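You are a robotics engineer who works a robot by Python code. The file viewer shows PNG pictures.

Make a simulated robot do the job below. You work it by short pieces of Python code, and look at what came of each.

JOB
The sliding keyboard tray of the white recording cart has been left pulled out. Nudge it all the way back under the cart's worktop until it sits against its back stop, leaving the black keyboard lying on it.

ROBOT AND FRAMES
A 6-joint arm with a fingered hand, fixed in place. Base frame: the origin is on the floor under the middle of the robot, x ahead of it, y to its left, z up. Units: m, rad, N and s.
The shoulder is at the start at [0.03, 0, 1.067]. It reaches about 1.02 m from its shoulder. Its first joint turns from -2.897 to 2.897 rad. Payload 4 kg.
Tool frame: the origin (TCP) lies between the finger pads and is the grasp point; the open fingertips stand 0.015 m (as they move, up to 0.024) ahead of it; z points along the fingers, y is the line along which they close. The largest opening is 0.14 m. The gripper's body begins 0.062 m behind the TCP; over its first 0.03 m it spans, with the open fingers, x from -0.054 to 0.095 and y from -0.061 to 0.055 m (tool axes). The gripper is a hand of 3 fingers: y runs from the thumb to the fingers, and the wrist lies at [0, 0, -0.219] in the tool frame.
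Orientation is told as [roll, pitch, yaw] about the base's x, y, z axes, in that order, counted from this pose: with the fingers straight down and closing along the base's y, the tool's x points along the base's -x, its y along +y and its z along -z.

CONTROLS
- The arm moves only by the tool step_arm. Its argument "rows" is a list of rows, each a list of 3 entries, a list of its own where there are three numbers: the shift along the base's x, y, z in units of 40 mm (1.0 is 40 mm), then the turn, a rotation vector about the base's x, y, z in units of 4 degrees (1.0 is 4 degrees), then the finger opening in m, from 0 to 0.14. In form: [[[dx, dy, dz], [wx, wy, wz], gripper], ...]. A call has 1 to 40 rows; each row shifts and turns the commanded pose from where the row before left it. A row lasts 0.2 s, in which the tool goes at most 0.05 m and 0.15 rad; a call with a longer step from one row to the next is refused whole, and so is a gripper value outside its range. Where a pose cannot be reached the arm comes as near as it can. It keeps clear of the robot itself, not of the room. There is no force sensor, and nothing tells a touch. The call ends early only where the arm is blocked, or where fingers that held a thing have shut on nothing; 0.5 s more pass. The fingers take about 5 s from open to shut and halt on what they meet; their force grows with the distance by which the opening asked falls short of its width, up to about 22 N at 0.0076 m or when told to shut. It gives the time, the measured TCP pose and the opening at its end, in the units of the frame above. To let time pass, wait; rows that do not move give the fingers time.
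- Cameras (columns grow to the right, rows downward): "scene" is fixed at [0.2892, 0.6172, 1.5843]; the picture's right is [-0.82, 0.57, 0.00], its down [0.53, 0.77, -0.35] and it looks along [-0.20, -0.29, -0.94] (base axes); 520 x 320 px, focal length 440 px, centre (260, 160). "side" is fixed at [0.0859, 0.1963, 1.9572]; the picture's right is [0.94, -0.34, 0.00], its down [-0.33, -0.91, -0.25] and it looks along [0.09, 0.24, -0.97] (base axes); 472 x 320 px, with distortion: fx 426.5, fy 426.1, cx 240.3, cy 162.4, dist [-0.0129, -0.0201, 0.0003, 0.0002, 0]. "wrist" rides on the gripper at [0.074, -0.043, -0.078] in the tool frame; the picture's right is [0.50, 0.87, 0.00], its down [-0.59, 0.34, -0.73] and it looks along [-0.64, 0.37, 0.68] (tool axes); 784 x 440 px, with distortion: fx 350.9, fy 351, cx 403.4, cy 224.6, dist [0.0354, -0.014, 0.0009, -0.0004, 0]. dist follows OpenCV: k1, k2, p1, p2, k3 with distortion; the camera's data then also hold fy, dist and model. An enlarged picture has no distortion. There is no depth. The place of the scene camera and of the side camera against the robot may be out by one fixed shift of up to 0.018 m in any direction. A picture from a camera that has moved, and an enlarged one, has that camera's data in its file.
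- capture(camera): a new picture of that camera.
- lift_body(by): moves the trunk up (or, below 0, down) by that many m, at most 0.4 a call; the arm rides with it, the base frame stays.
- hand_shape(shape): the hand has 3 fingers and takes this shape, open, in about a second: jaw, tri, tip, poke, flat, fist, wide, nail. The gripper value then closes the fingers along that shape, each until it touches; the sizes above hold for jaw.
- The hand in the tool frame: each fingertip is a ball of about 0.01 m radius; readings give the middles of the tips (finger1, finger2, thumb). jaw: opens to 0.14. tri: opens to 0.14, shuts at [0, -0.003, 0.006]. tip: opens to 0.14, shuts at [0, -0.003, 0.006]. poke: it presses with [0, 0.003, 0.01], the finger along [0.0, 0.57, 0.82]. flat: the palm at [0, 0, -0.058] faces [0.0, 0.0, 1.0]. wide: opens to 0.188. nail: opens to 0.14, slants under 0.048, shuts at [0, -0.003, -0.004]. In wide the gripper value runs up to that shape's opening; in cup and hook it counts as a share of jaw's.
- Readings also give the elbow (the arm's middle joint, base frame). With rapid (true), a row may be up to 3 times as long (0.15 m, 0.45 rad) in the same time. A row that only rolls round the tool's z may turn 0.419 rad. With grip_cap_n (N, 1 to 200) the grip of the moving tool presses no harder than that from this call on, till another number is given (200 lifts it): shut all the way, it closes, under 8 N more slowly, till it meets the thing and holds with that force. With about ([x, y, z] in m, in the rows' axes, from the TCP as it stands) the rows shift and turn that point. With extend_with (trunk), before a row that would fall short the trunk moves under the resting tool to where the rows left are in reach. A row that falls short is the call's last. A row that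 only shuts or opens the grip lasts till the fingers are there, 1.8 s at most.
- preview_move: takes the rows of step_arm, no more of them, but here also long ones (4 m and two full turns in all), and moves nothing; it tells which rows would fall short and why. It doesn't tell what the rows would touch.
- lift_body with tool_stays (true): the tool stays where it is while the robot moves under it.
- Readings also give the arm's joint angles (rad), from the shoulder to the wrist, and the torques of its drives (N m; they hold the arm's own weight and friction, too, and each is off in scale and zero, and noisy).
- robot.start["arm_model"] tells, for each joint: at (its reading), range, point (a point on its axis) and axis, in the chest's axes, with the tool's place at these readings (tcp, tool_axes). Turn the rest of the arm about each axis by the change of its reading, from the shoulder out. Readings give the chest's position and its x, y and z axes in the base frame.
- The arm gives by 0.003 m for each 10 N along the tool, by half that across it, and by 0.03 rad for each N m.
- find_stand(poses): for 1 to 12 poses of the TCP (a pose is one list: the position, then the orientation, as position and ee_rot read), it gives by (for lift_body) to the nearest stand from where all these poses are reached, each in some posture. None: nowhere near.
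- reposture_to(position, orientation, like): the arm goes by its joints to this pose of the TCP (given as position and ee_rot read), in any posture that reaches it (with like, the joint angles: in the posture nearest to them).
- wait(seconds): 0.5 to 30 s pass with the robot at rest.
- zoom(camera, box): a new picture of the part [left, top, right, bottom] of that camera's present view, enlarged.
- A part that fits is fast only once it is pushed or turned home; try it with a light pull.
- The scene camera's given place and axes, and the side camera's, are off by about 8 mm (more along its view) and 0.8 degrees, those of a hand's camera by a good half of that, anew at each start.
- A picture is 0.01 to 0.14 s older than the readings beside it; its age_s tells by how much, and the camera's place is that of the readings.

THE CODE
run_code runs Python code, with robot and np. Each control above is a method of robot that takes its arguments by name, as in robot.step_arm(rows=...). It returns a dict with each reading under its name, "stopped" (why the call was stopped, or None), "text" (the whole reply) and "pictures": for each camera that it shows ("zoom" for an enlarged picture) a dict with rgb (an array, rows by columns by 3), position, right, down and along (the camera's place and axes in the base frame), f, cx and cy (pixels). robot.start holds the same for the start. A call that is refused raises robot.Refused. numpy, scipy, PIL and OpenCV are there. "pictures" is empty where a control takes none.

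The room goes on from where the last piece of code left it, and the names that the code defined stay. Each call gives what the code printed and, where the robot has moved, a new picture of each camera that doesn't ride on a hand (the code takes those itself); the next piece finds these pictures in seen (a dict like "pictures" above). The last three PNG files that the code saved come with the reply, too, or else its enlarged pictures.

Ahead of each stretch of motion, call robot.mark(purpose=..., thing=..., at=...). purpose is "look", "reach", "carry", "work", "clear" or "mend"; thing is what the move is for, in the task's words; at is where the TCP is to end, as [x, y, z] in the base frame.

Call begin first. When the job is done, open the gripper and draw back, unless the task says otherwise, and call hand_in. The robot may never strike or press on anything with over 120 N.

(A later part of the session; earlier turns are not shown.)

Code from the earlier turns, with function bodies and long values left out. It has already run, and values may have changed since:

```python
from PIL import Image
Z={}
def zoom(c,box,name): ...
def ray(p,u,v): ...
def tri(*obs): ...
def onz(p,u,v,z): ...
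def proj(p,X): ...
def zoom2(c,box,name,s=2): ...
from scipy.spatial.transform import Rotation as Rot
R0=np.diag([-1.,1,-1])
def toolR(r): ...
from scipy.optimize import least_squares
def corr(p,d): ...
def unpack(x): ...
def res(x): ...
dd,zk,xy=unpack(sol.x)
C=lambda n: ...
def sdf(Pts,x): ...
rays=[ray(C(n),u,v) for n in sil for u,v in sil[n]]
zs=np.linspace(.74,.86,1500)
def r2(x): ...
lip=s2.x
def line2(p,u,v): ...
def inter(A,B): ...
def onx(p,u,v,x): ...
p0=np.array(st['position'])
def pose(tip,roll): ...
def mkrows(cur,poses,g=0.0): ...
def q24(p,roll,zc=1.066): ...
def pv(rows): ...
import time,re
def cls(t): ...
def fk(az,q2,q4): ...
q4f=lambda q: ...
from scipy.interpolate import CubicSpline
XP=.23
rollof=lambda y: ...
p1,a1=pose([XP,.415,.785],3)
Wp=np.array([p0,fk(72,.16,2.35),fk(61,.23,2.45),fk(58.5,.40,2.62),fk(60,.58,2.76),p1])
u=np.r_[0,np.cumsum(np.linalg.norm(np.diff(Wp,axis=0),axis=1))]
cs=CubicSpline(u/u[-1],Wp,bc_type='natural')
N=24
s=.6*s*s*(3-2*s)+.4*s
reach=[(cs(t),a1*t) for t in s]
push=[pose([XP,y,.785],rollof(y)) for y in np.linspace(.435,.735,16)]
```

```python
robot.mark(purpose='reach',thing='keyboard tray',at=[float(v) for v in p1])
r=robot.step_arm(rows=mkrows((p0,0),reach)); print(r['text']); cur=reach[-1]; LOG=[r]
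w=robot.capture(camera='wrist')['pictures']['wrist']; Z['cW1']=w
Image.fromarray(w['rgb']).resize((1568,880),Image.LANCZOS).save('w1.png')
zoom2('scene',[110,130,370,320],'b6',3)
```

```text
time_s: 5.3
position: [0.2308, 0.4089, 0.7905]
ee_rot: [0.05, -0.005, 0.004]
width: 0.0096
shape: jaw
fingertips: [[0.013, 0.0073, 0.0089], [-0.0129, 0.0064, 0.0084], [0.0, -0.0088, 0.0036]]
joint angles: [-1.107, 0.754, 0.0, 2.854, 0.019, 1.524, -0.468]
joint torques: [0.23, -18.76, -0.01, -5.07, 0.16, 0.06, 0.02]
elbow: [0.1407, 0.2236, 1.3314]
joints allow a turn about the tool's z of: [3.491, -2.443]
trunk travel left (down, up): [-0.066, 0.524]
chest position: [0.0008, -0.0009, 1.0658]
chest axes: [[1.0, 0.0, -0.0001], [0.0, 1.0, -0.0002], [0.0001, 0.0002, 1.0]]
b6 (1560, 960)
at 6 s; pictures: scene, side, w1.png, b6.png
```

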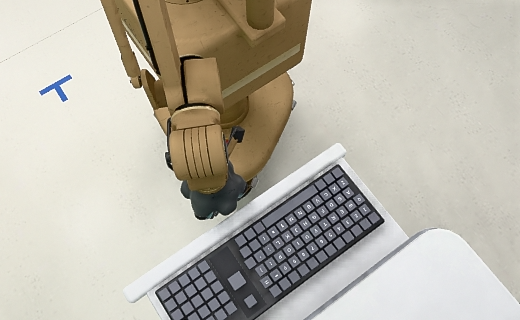

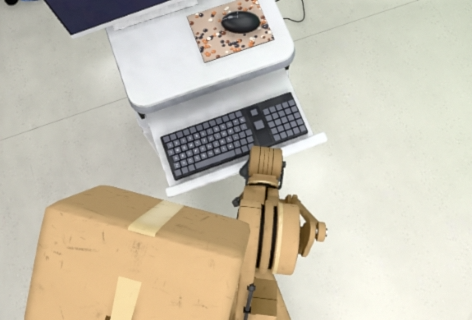

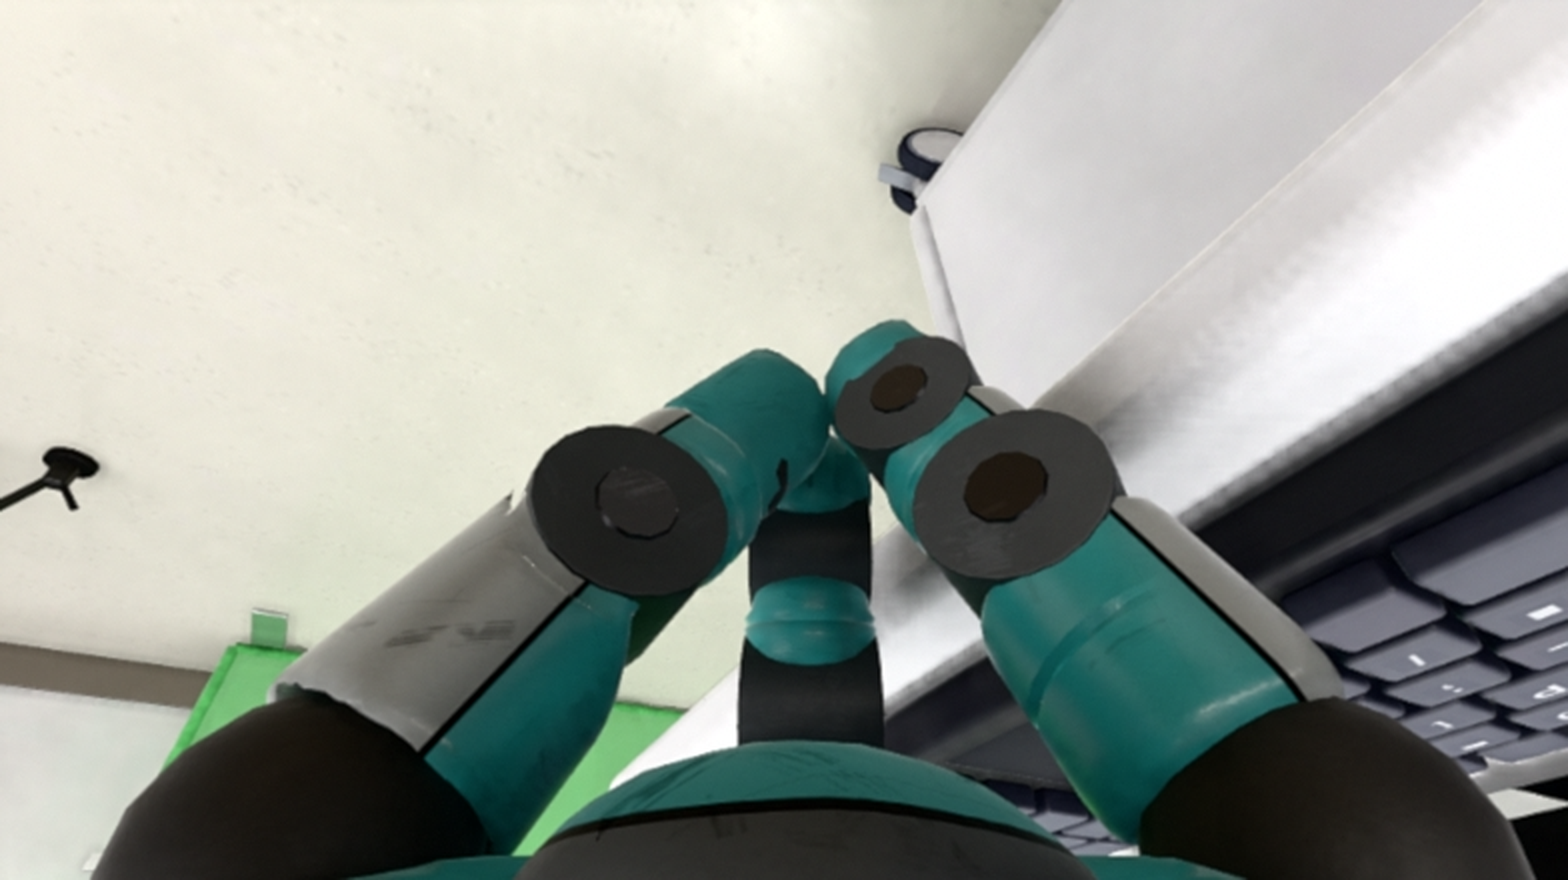

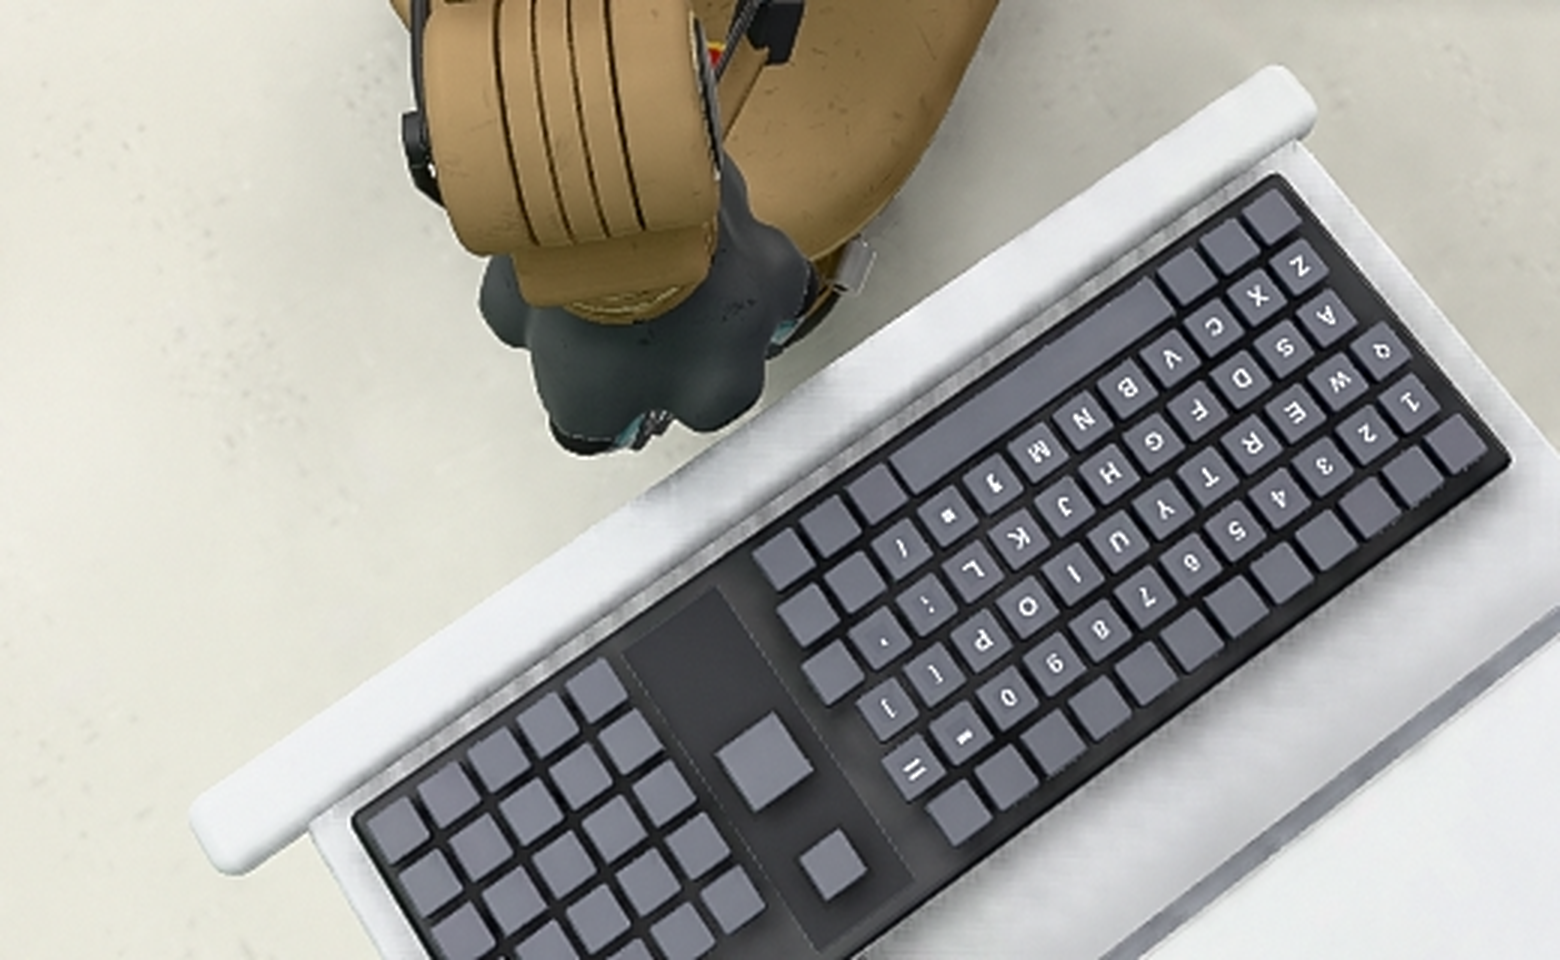

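```python
def wcorr(p,r):
    Rr=Rot.from_euler('xyz',r['ee_rot']).as_matrix()
    return corr(p,np.r_[Rr@dd['c'][:3],Rr@dd['c'][3:]])
w1=wcorr(Z['cW1'],r)
nr=[ray(w1,u/2,v/2) for u,v in [(1483,0),(1250,212),(1035,403),(730,675),(620,772)]]
print([round(sdf(o+np.outer((zs-o[2])/d[2],d),lip).min()*1000,1) for o,d in nr])
print('dot key',proj(w1,[.183,.5175,zk])*2, tri((w1,1543/2,613/2),(C('c2'),577,648),(C('b3'),620,432)))
rays+=nr
s3=least_squares(r2,lip,x_scale=.01);print(s3.x.round(4))
for i in range(3):
    q=robot.capture(camera='side'); print(q['text'][:700])
```

```text
[np.float64(1.7), np.float64(1.2), np.float64(1.1), np.float64(0.9), np.float64(1.3)]
dot key [[1558.57804734  624.2878897 ]] (array([0.1834, 0.5174, 0.8139]), [0.0009, 0.001, 0.0007])
[0.2132 0.4596 0.7851 0.0038 0.2369 0.0141 0.0136 0.0066]
taken
taken
taken
at 6 s; pictures: none, as the robot has not moved
```

```python
TIP=np.array([0,.007,.0085]); ZP=.784
N=22; s=np.arange(1,N+1)/N; s=.6*s*s*(3-2*s)+.4*s
ys=.417+(.595-.417)*s
push=[pose([XP,y,np.interp(y,[.417,.5],[.7828,ZP])],rollof(y)) for y in ys]
rows=mkrows(cur,push); t=pv(rows); print(t)
if t.startswith('every'):
    robot.mark(purpose='work',thing='keyboard tray',at=[float(v) for v in push[-1][0]])
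    r=robot.step_arm(rows=rows); print(r['text']); cur=push[-1]; LOG.append(r)
    w=robot.capture(camera='wrist')['pictures']['wrist']; Z['cW2']=w
    Image.fromarray(w['rgb']).resize((1568,880),Image.LANCZOS).save('w2.png')
    zoom2('side',[115,40,335,190],'a7',3)
    zoom2('scene',[220,150,500,320],'b7',3)
```

```text
every row is in reach
time_s: 11.3
position: [0.2316, 0.5829, 0.7871]
ee_rot: [0.717, -0.001, 0.001]
width: 0.0117
shape: jaw
fingertips: [[0.0092, 0.0054, 0.005], [-0.0094, 0.005, 0.005], [-0.0002, -0.0102, 0.004]]
joint angles: [-1.141, 0.955, 0.0, 2.887, 0.349, 0.93, -0.55]
joint torques: [-1.89, -21.28, -0.04, -7.07, 0.75, -1.3, 0.1]
elbow: [0.1542, 0.2684, 1.275]
joints allow a turn about the tool's z of: [3.491, -2.443]
trunk travel left (down, up): [-0.066, 0.524]
chest position: [0.0008, -0.001, 1.0658]
chest axes: [[1.0, 0.0, -0.0002], [0.0, 1.0, 0.0], [0.0002, 0.0, 1.0]]
a7 (1416, 957)
b7 (1560, 960)
at 12 s; pictures: scene, side, w2.png, a7.png, b7.png
```

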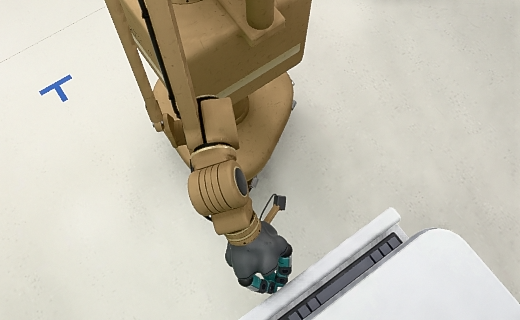

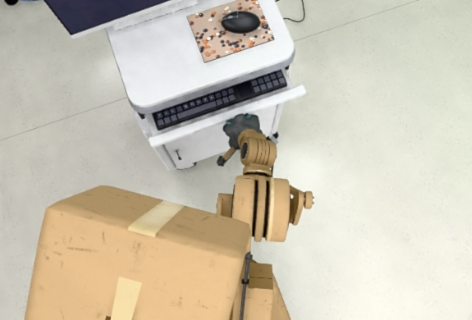

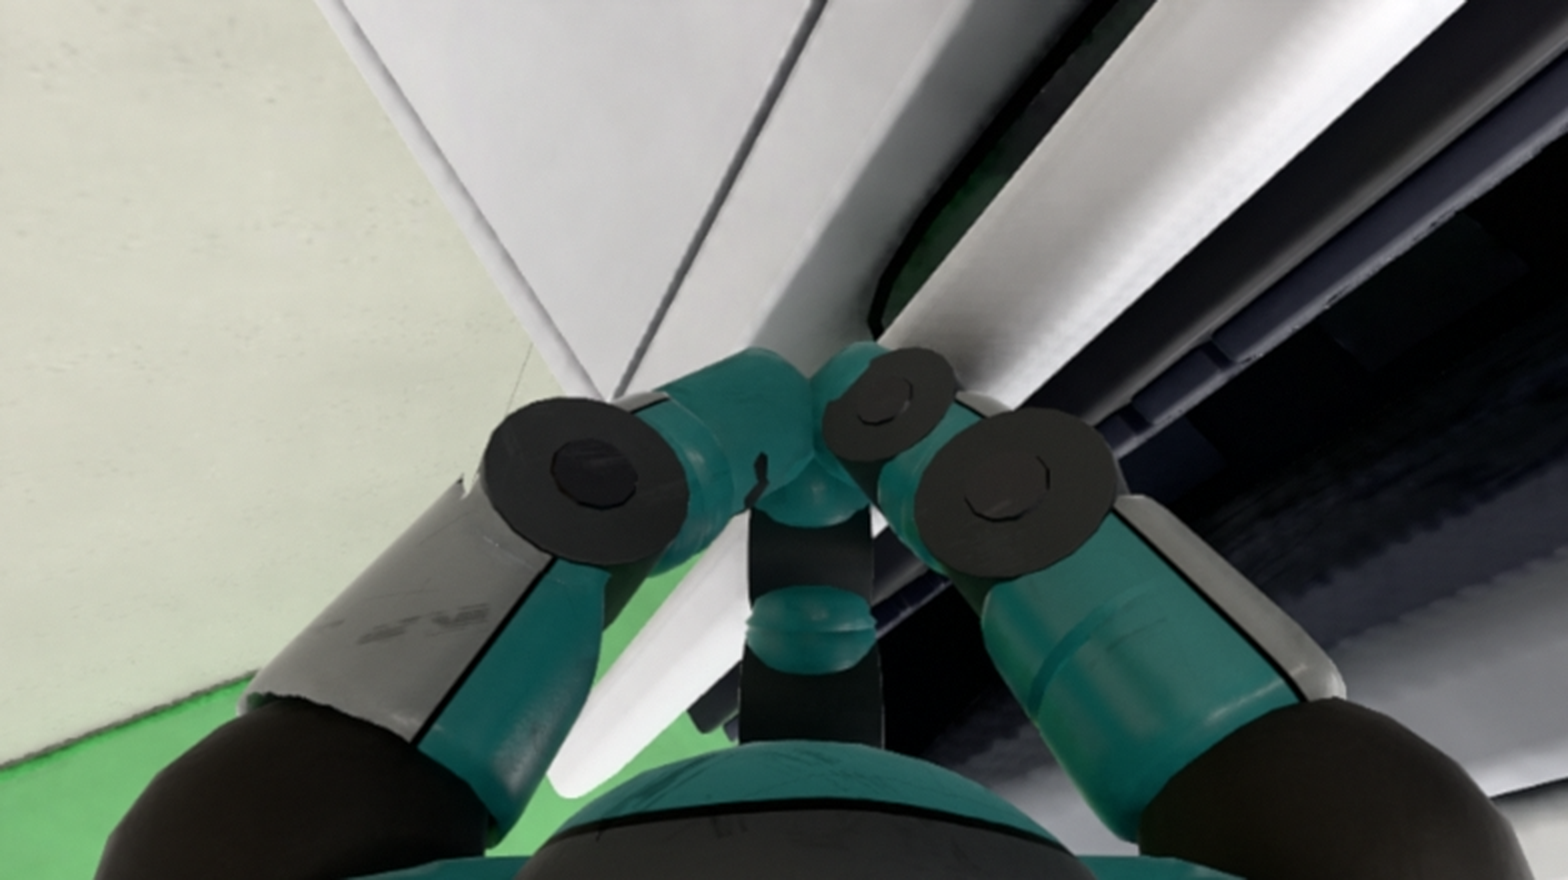

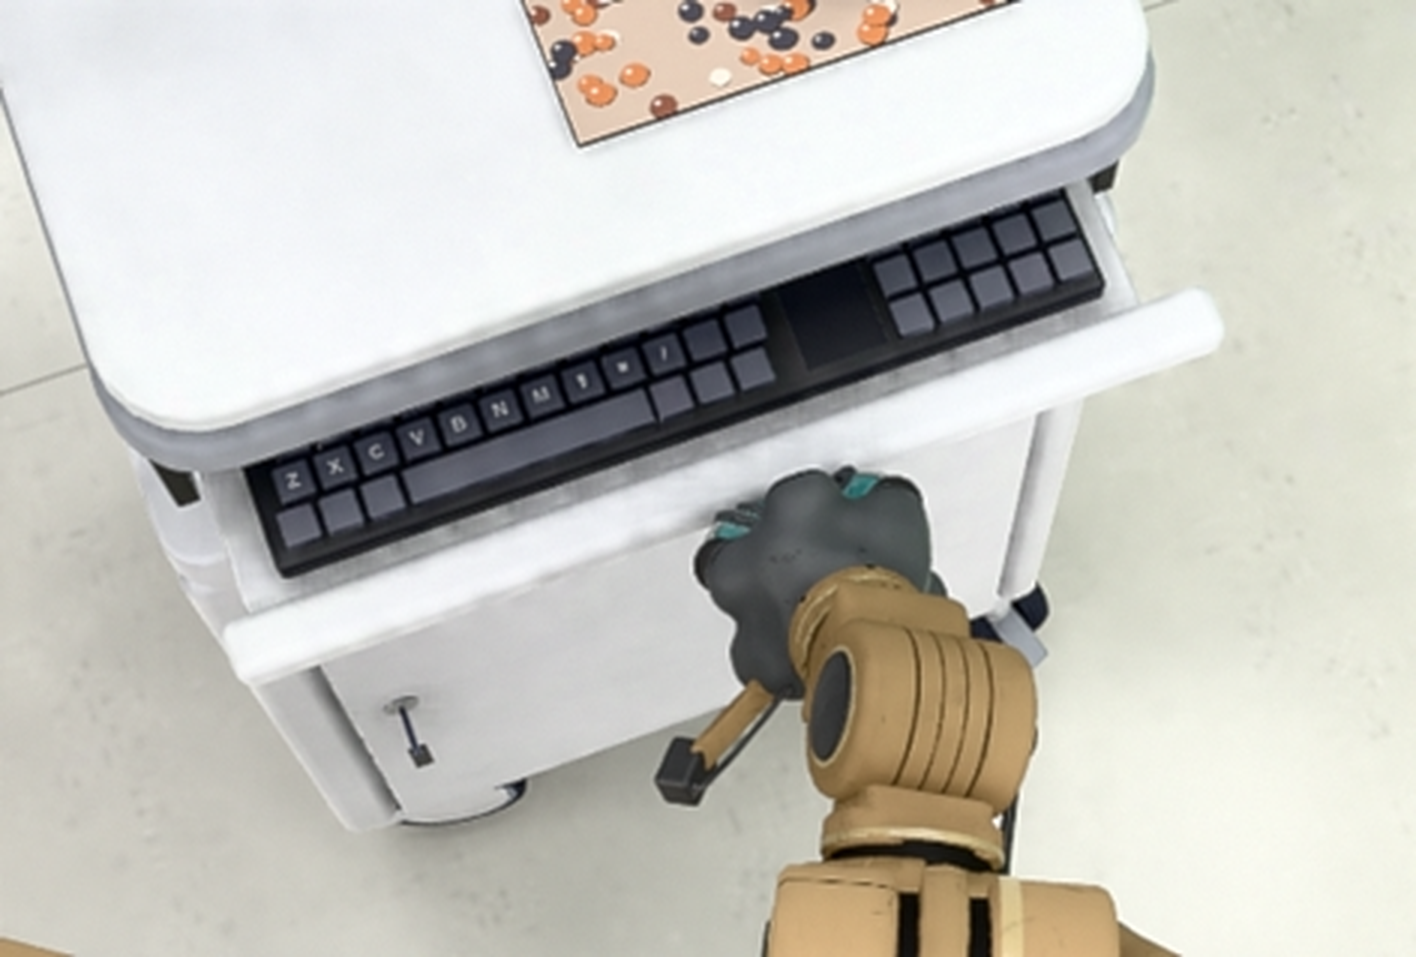

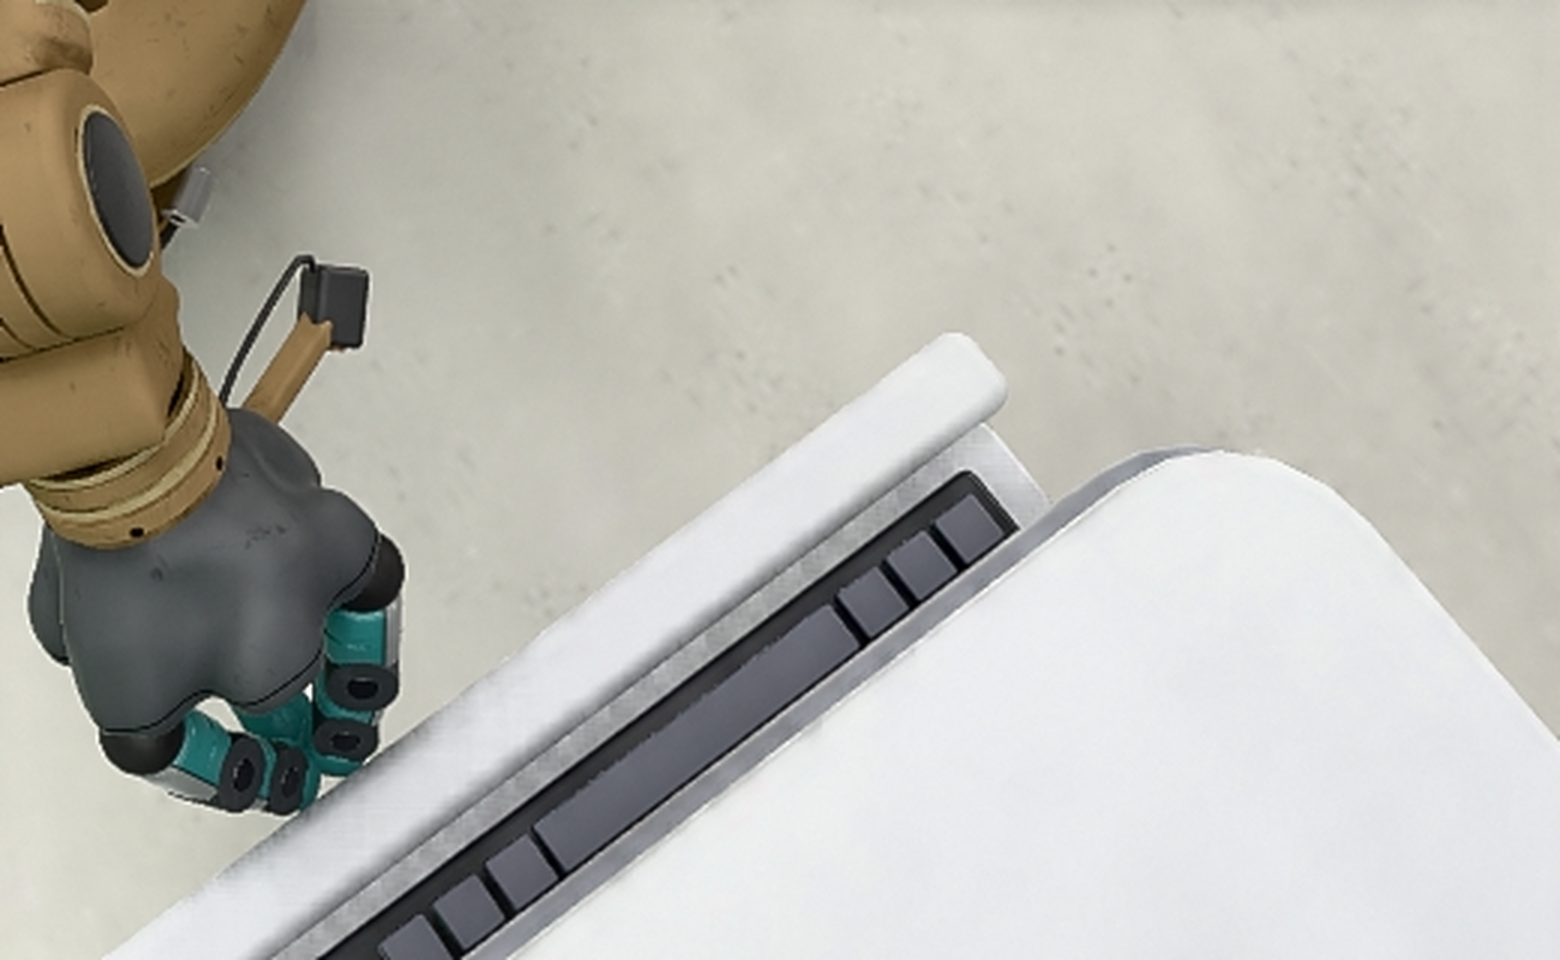

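```python
lip=s3.x.copy()
def lipshift(obs,g=.15):
    rr=[ray(C(n),u,v) for n,u,v in obs]
    def f(t):
        x=lip.copy();x[1]+=t[0]
        return np.array([sdf(o+np.outer((zs-o[2])/d[2],d),x).min() for o,d in rr])*1000
    s=least_squares(f,[g],x_scale=.01);return s.x.round(4),s.fun.round(1)
print(lipshift([('b7',103,958),('b7',600,590),('b7',935,340)],.16))
print(lipshift([('a7',252,684),('a7',600,565),('a7',1000,425),('a7',1210,351)],.16))
print('Z key',onz(C('a7'),293,481,zk),'nfr',onz(C('a7'),1070,258,zk))
print('tips',np.array(r['position'])+np.array(r['fingertips'])@toolR(r).T, 'cmd',cur)
print('rail',onz(C('a7'),182,505,.77),onz(C('a7'),1112,188,.77))
print('worktop',onz(C('b7'),485,958,.88))
zoom2('side',[270,50,320,105],'a8',3)
zoom2('side',[125,100,175,155],'a9',3)
w=Z['cW2']['rgb'].astype(float)/255
Image.fromarray((w**.45*255).astype(np.uint8)).resize((1568,880),Image.LANCZOS).save('w2g.png')
```

```text
(array([0.1544]), array([ 0.3, -0.2, -0.1]))
(array([0.1558]), array([ 0. ,  0.1,  0. , -0.2]))
Z key [0.0278 0.671  0.8153] nfr [0.3895 0.6526 0.8153]
tips [[0.22239287 0.59024684 0.78687038]
 [0.24099342 0.58996393 0.78662613]
 [0.23181478 0.57784016 0.77738239]] cmd (array([0.23      , 0.58414373, 0.78584157]), 40.9)
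rail [-0.0258  0.6964  0.77  ] [0.4336 0.6976 0.77  ]
worktop [0.2268 0.661  0.88  ]
a8 (1416, 957)
a9 (1416, 957)
at 15 s; pictures: a8.png, a9.png, w2g.png
```

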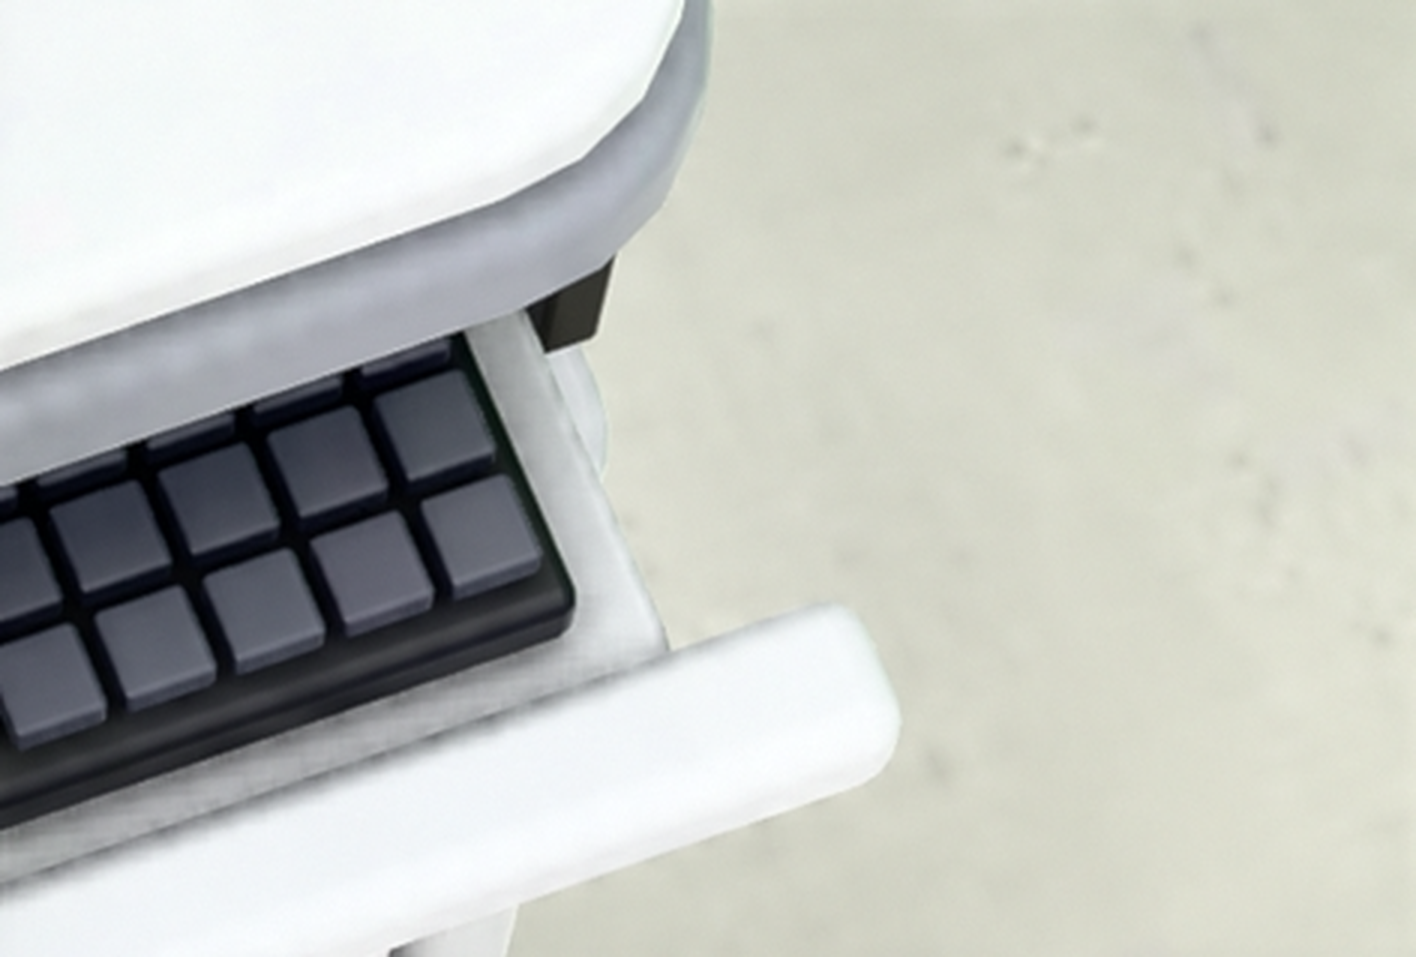

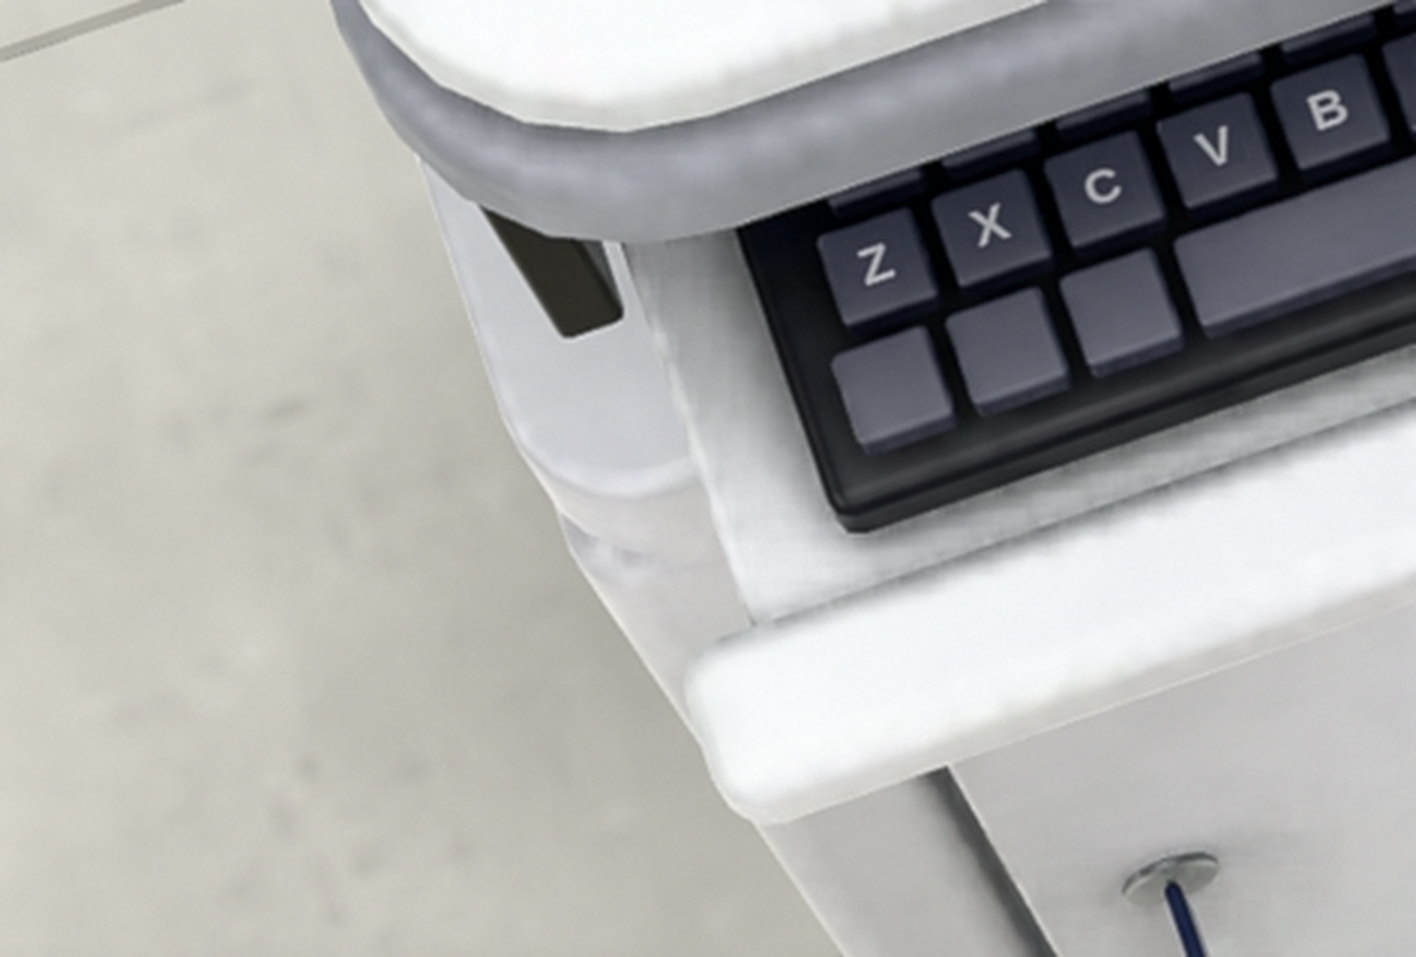

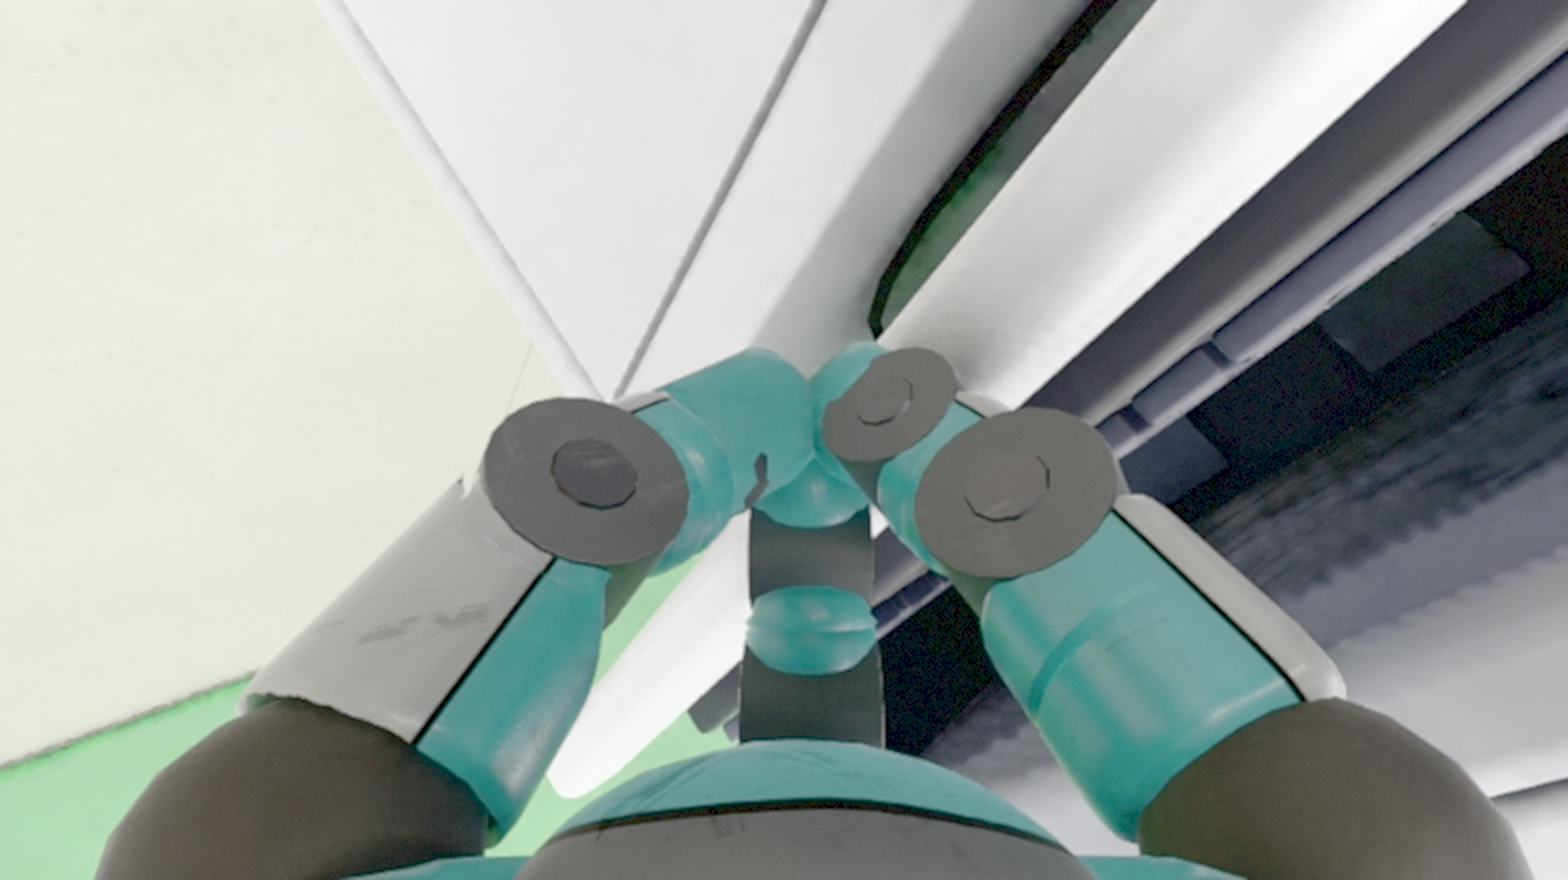

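```python
TIP=np.array([0,.0052,.005])
ty=float((cur[0]+Rot.from_euler('x',cur[1],degrees=True).as_matrix()@R0@TIP)[1])
roll2=lambda y: rollof(y+.0035)
def advance(d,n):
    global cur,ty,r
    ps=[pose([XP,ty+d*(i+1)/n,.784],roll2(ty+d*(i+1)/n)) for i in range(n)]
    r=robot.step_arm(rows=mkrows(cur,ps)); cur=ps[-1]; ty+=d; LOG.append(r)
    tp=np.array(r['position'])+np.array(r['fingertips'])@toolR(r).T
    lag=cur[0][1]-r['position'][1]
    print(round(ty,4),'tips',tp[:2].mean(0).round(4),'lag',round(lag,4),r['joint torques'],r['ee_rot'],r['stopped'])
    return lag,ty-tp[:2,1].mean()
robot.mark(purpose='work',thing='keyboard tray',at=[float(v) for v in pose([XP,.659,.784],roll2(.659))[0]])
for d in [.014,.012,.011,.008,.007,.006,.006,.006]:
    lag,tl=advance(d,2)
    if r['stopped'] or lag>.003 or tl>.004 or r['joint torques'][0]<-3.2: break
w=robot.capture(camera='wrist')['pictures']['wrist']; Z['cW3']=w
Image.fromarray(w['rgb']).resize((1568,880),Image.LANCZOS).save('w3.png')
zoom2('side',[115,40,335,190],'a10',3)
zoom2('side',[270,50,320,105],'a11',3)
```

```text
0.6053 tips [0.2299 0.5941 0.7866] lag 0.01 [-5.17, -17.91, -0.13, -15.22, 2.45, -5.61, 0.1] [0.76, 0.002, 0.005] None
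a10 (1416, 957)
a11 (1416, 957)
at 17 s; pictures: scene, side, w3.png, a10.png, a11.png
```

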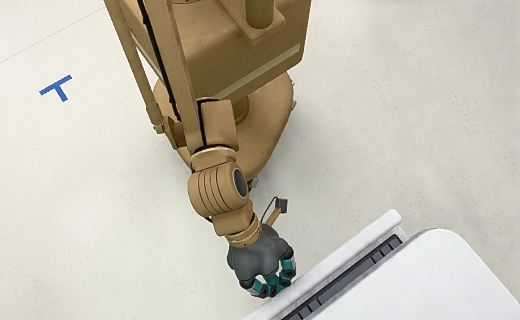

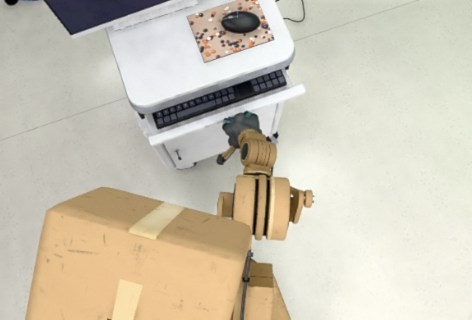

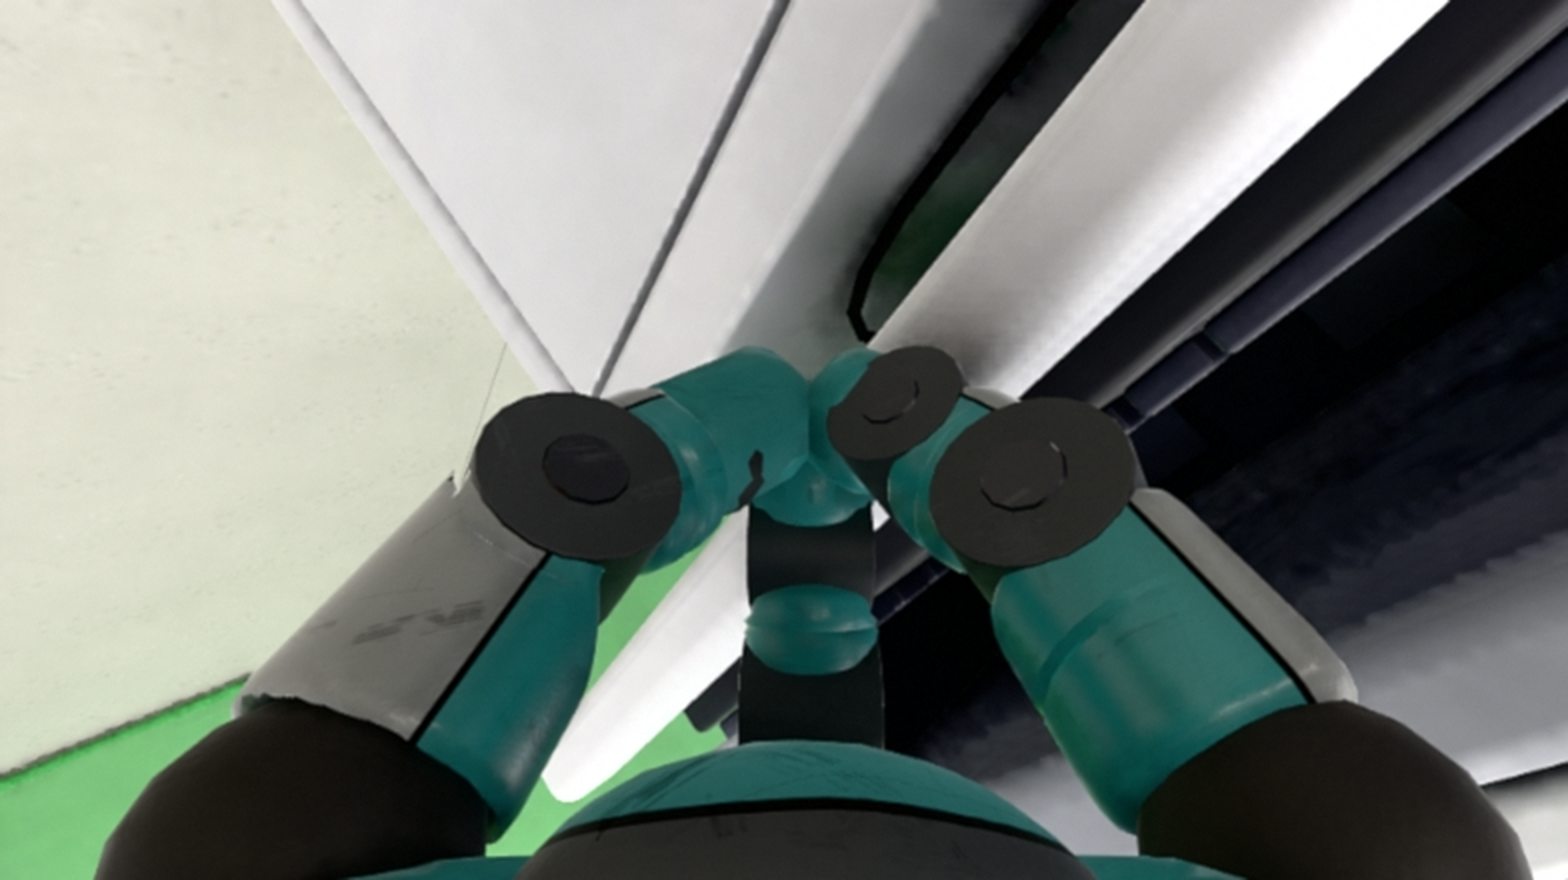

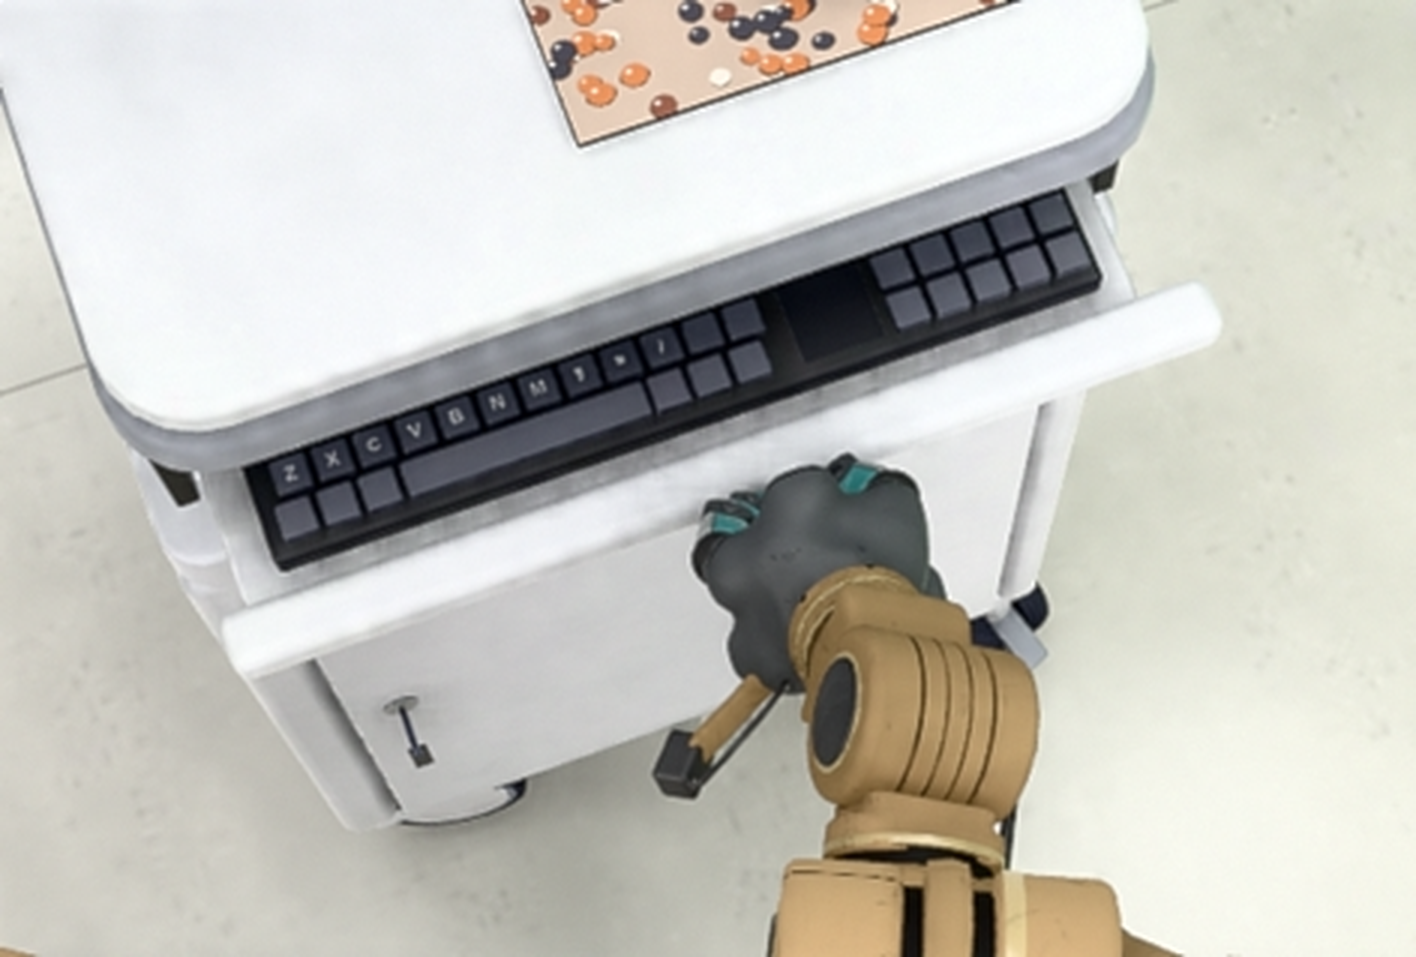

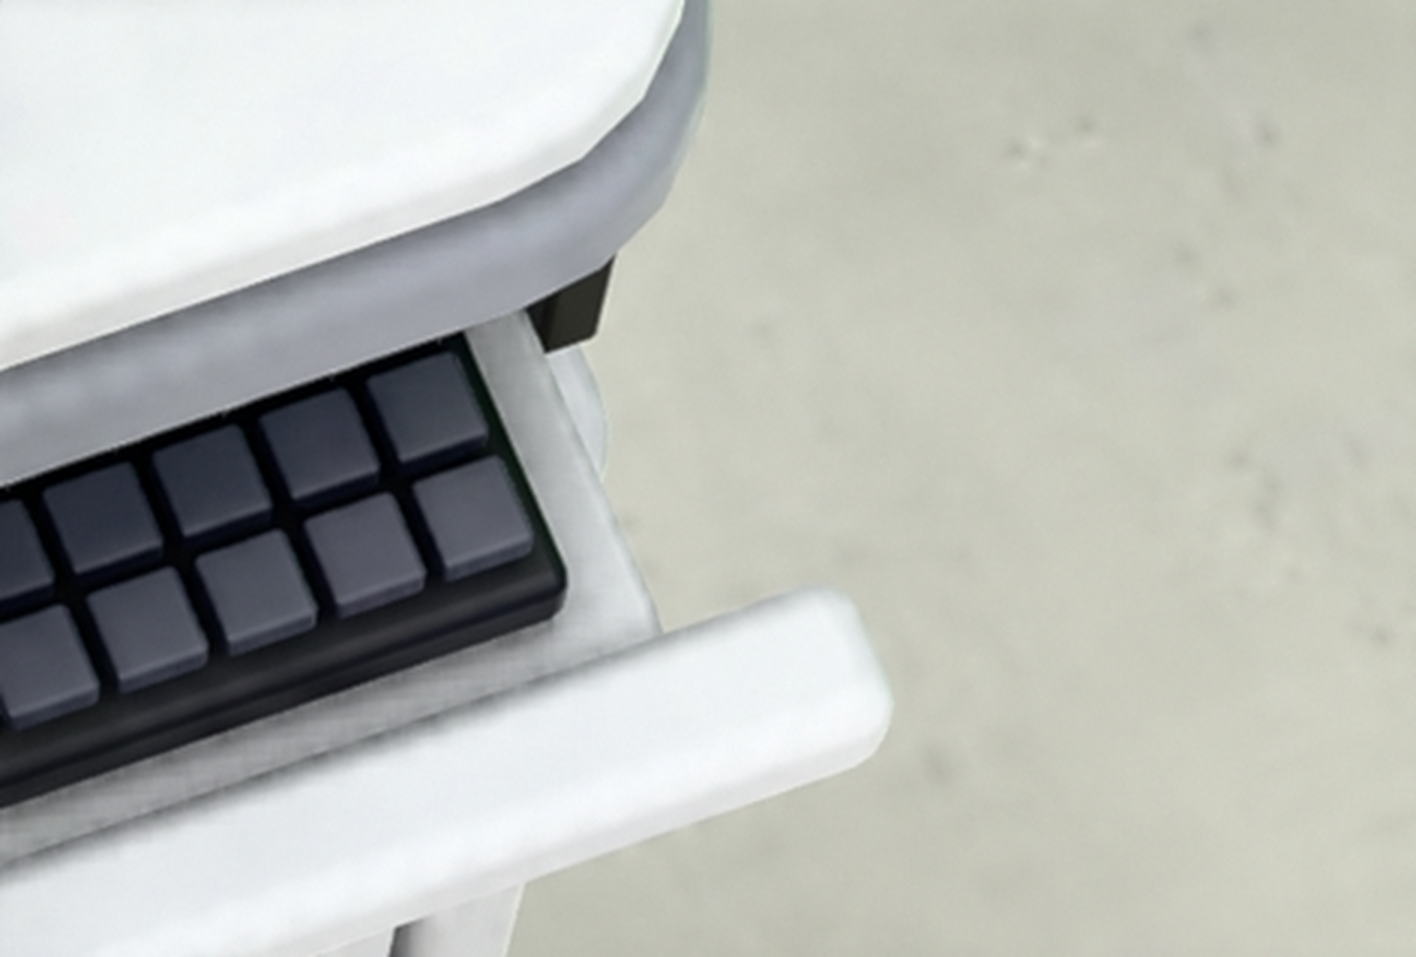

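```python
print(r['text'])
print(lipshift([('a10',250,677),('a10',1208,344),('a11',860,762),('a11',400,920)],.16))
print('Z key',onz(C('a10'),291,473,zk))
def gam(name,g=.45):
    w=Z[name]['rgb'].astype(float)/255
    Image.fromarray((w**g*255).astype(np.uint8)).save(name+'.png')
zoom2('wrist',[540,40,784,300],'c4',2); gam('c4',.5)
gam('c3',.45)
zoom2('side',[60,0,330,130],'a12',3)
```

```text
time_s: 15.8
position: [0.2304, 0.5881, 0.786]
ee_rot: [0.76, 0.002, 0.005]
width: 0.0121
shape: jaw
fingertips: [[0.0082, 0.0057, 0.0032], [-0.0072, 0.0039, 0.0042], [-0.0002, -0.0102, 0.004]]
joint angles: [-1.141, 0.977, 0.0, 2.899, 0.379, 0.897, -0.567]
joint torques: [-5.17, -17.91, -0.13, -15.22, 2.45, -5.61, 0.1]
elbow: [0.1563, 0.277, 1.2727]
joints allow a turn about the tool's z of: [3.491, -2.443]
trunk travel left (down, up): [-0.066, 0.524]
chest position: [0.0002, -0.003, 1.066]
chest axes: [[1.0, -0.0006, -0.0002], [0.0006, 1.0, 0.0016], [0.0002, -0.0016, 1.0]]
(array([0.1594]), array([ 0.1, -0.1,  0.3, -0.3]))
Z key [0.0281 0.6749 0.8153]
c4 (1568, 886)
a12 (1416, 957)
at 20 s; pictures: c4.png, c3.png, a12.png
```

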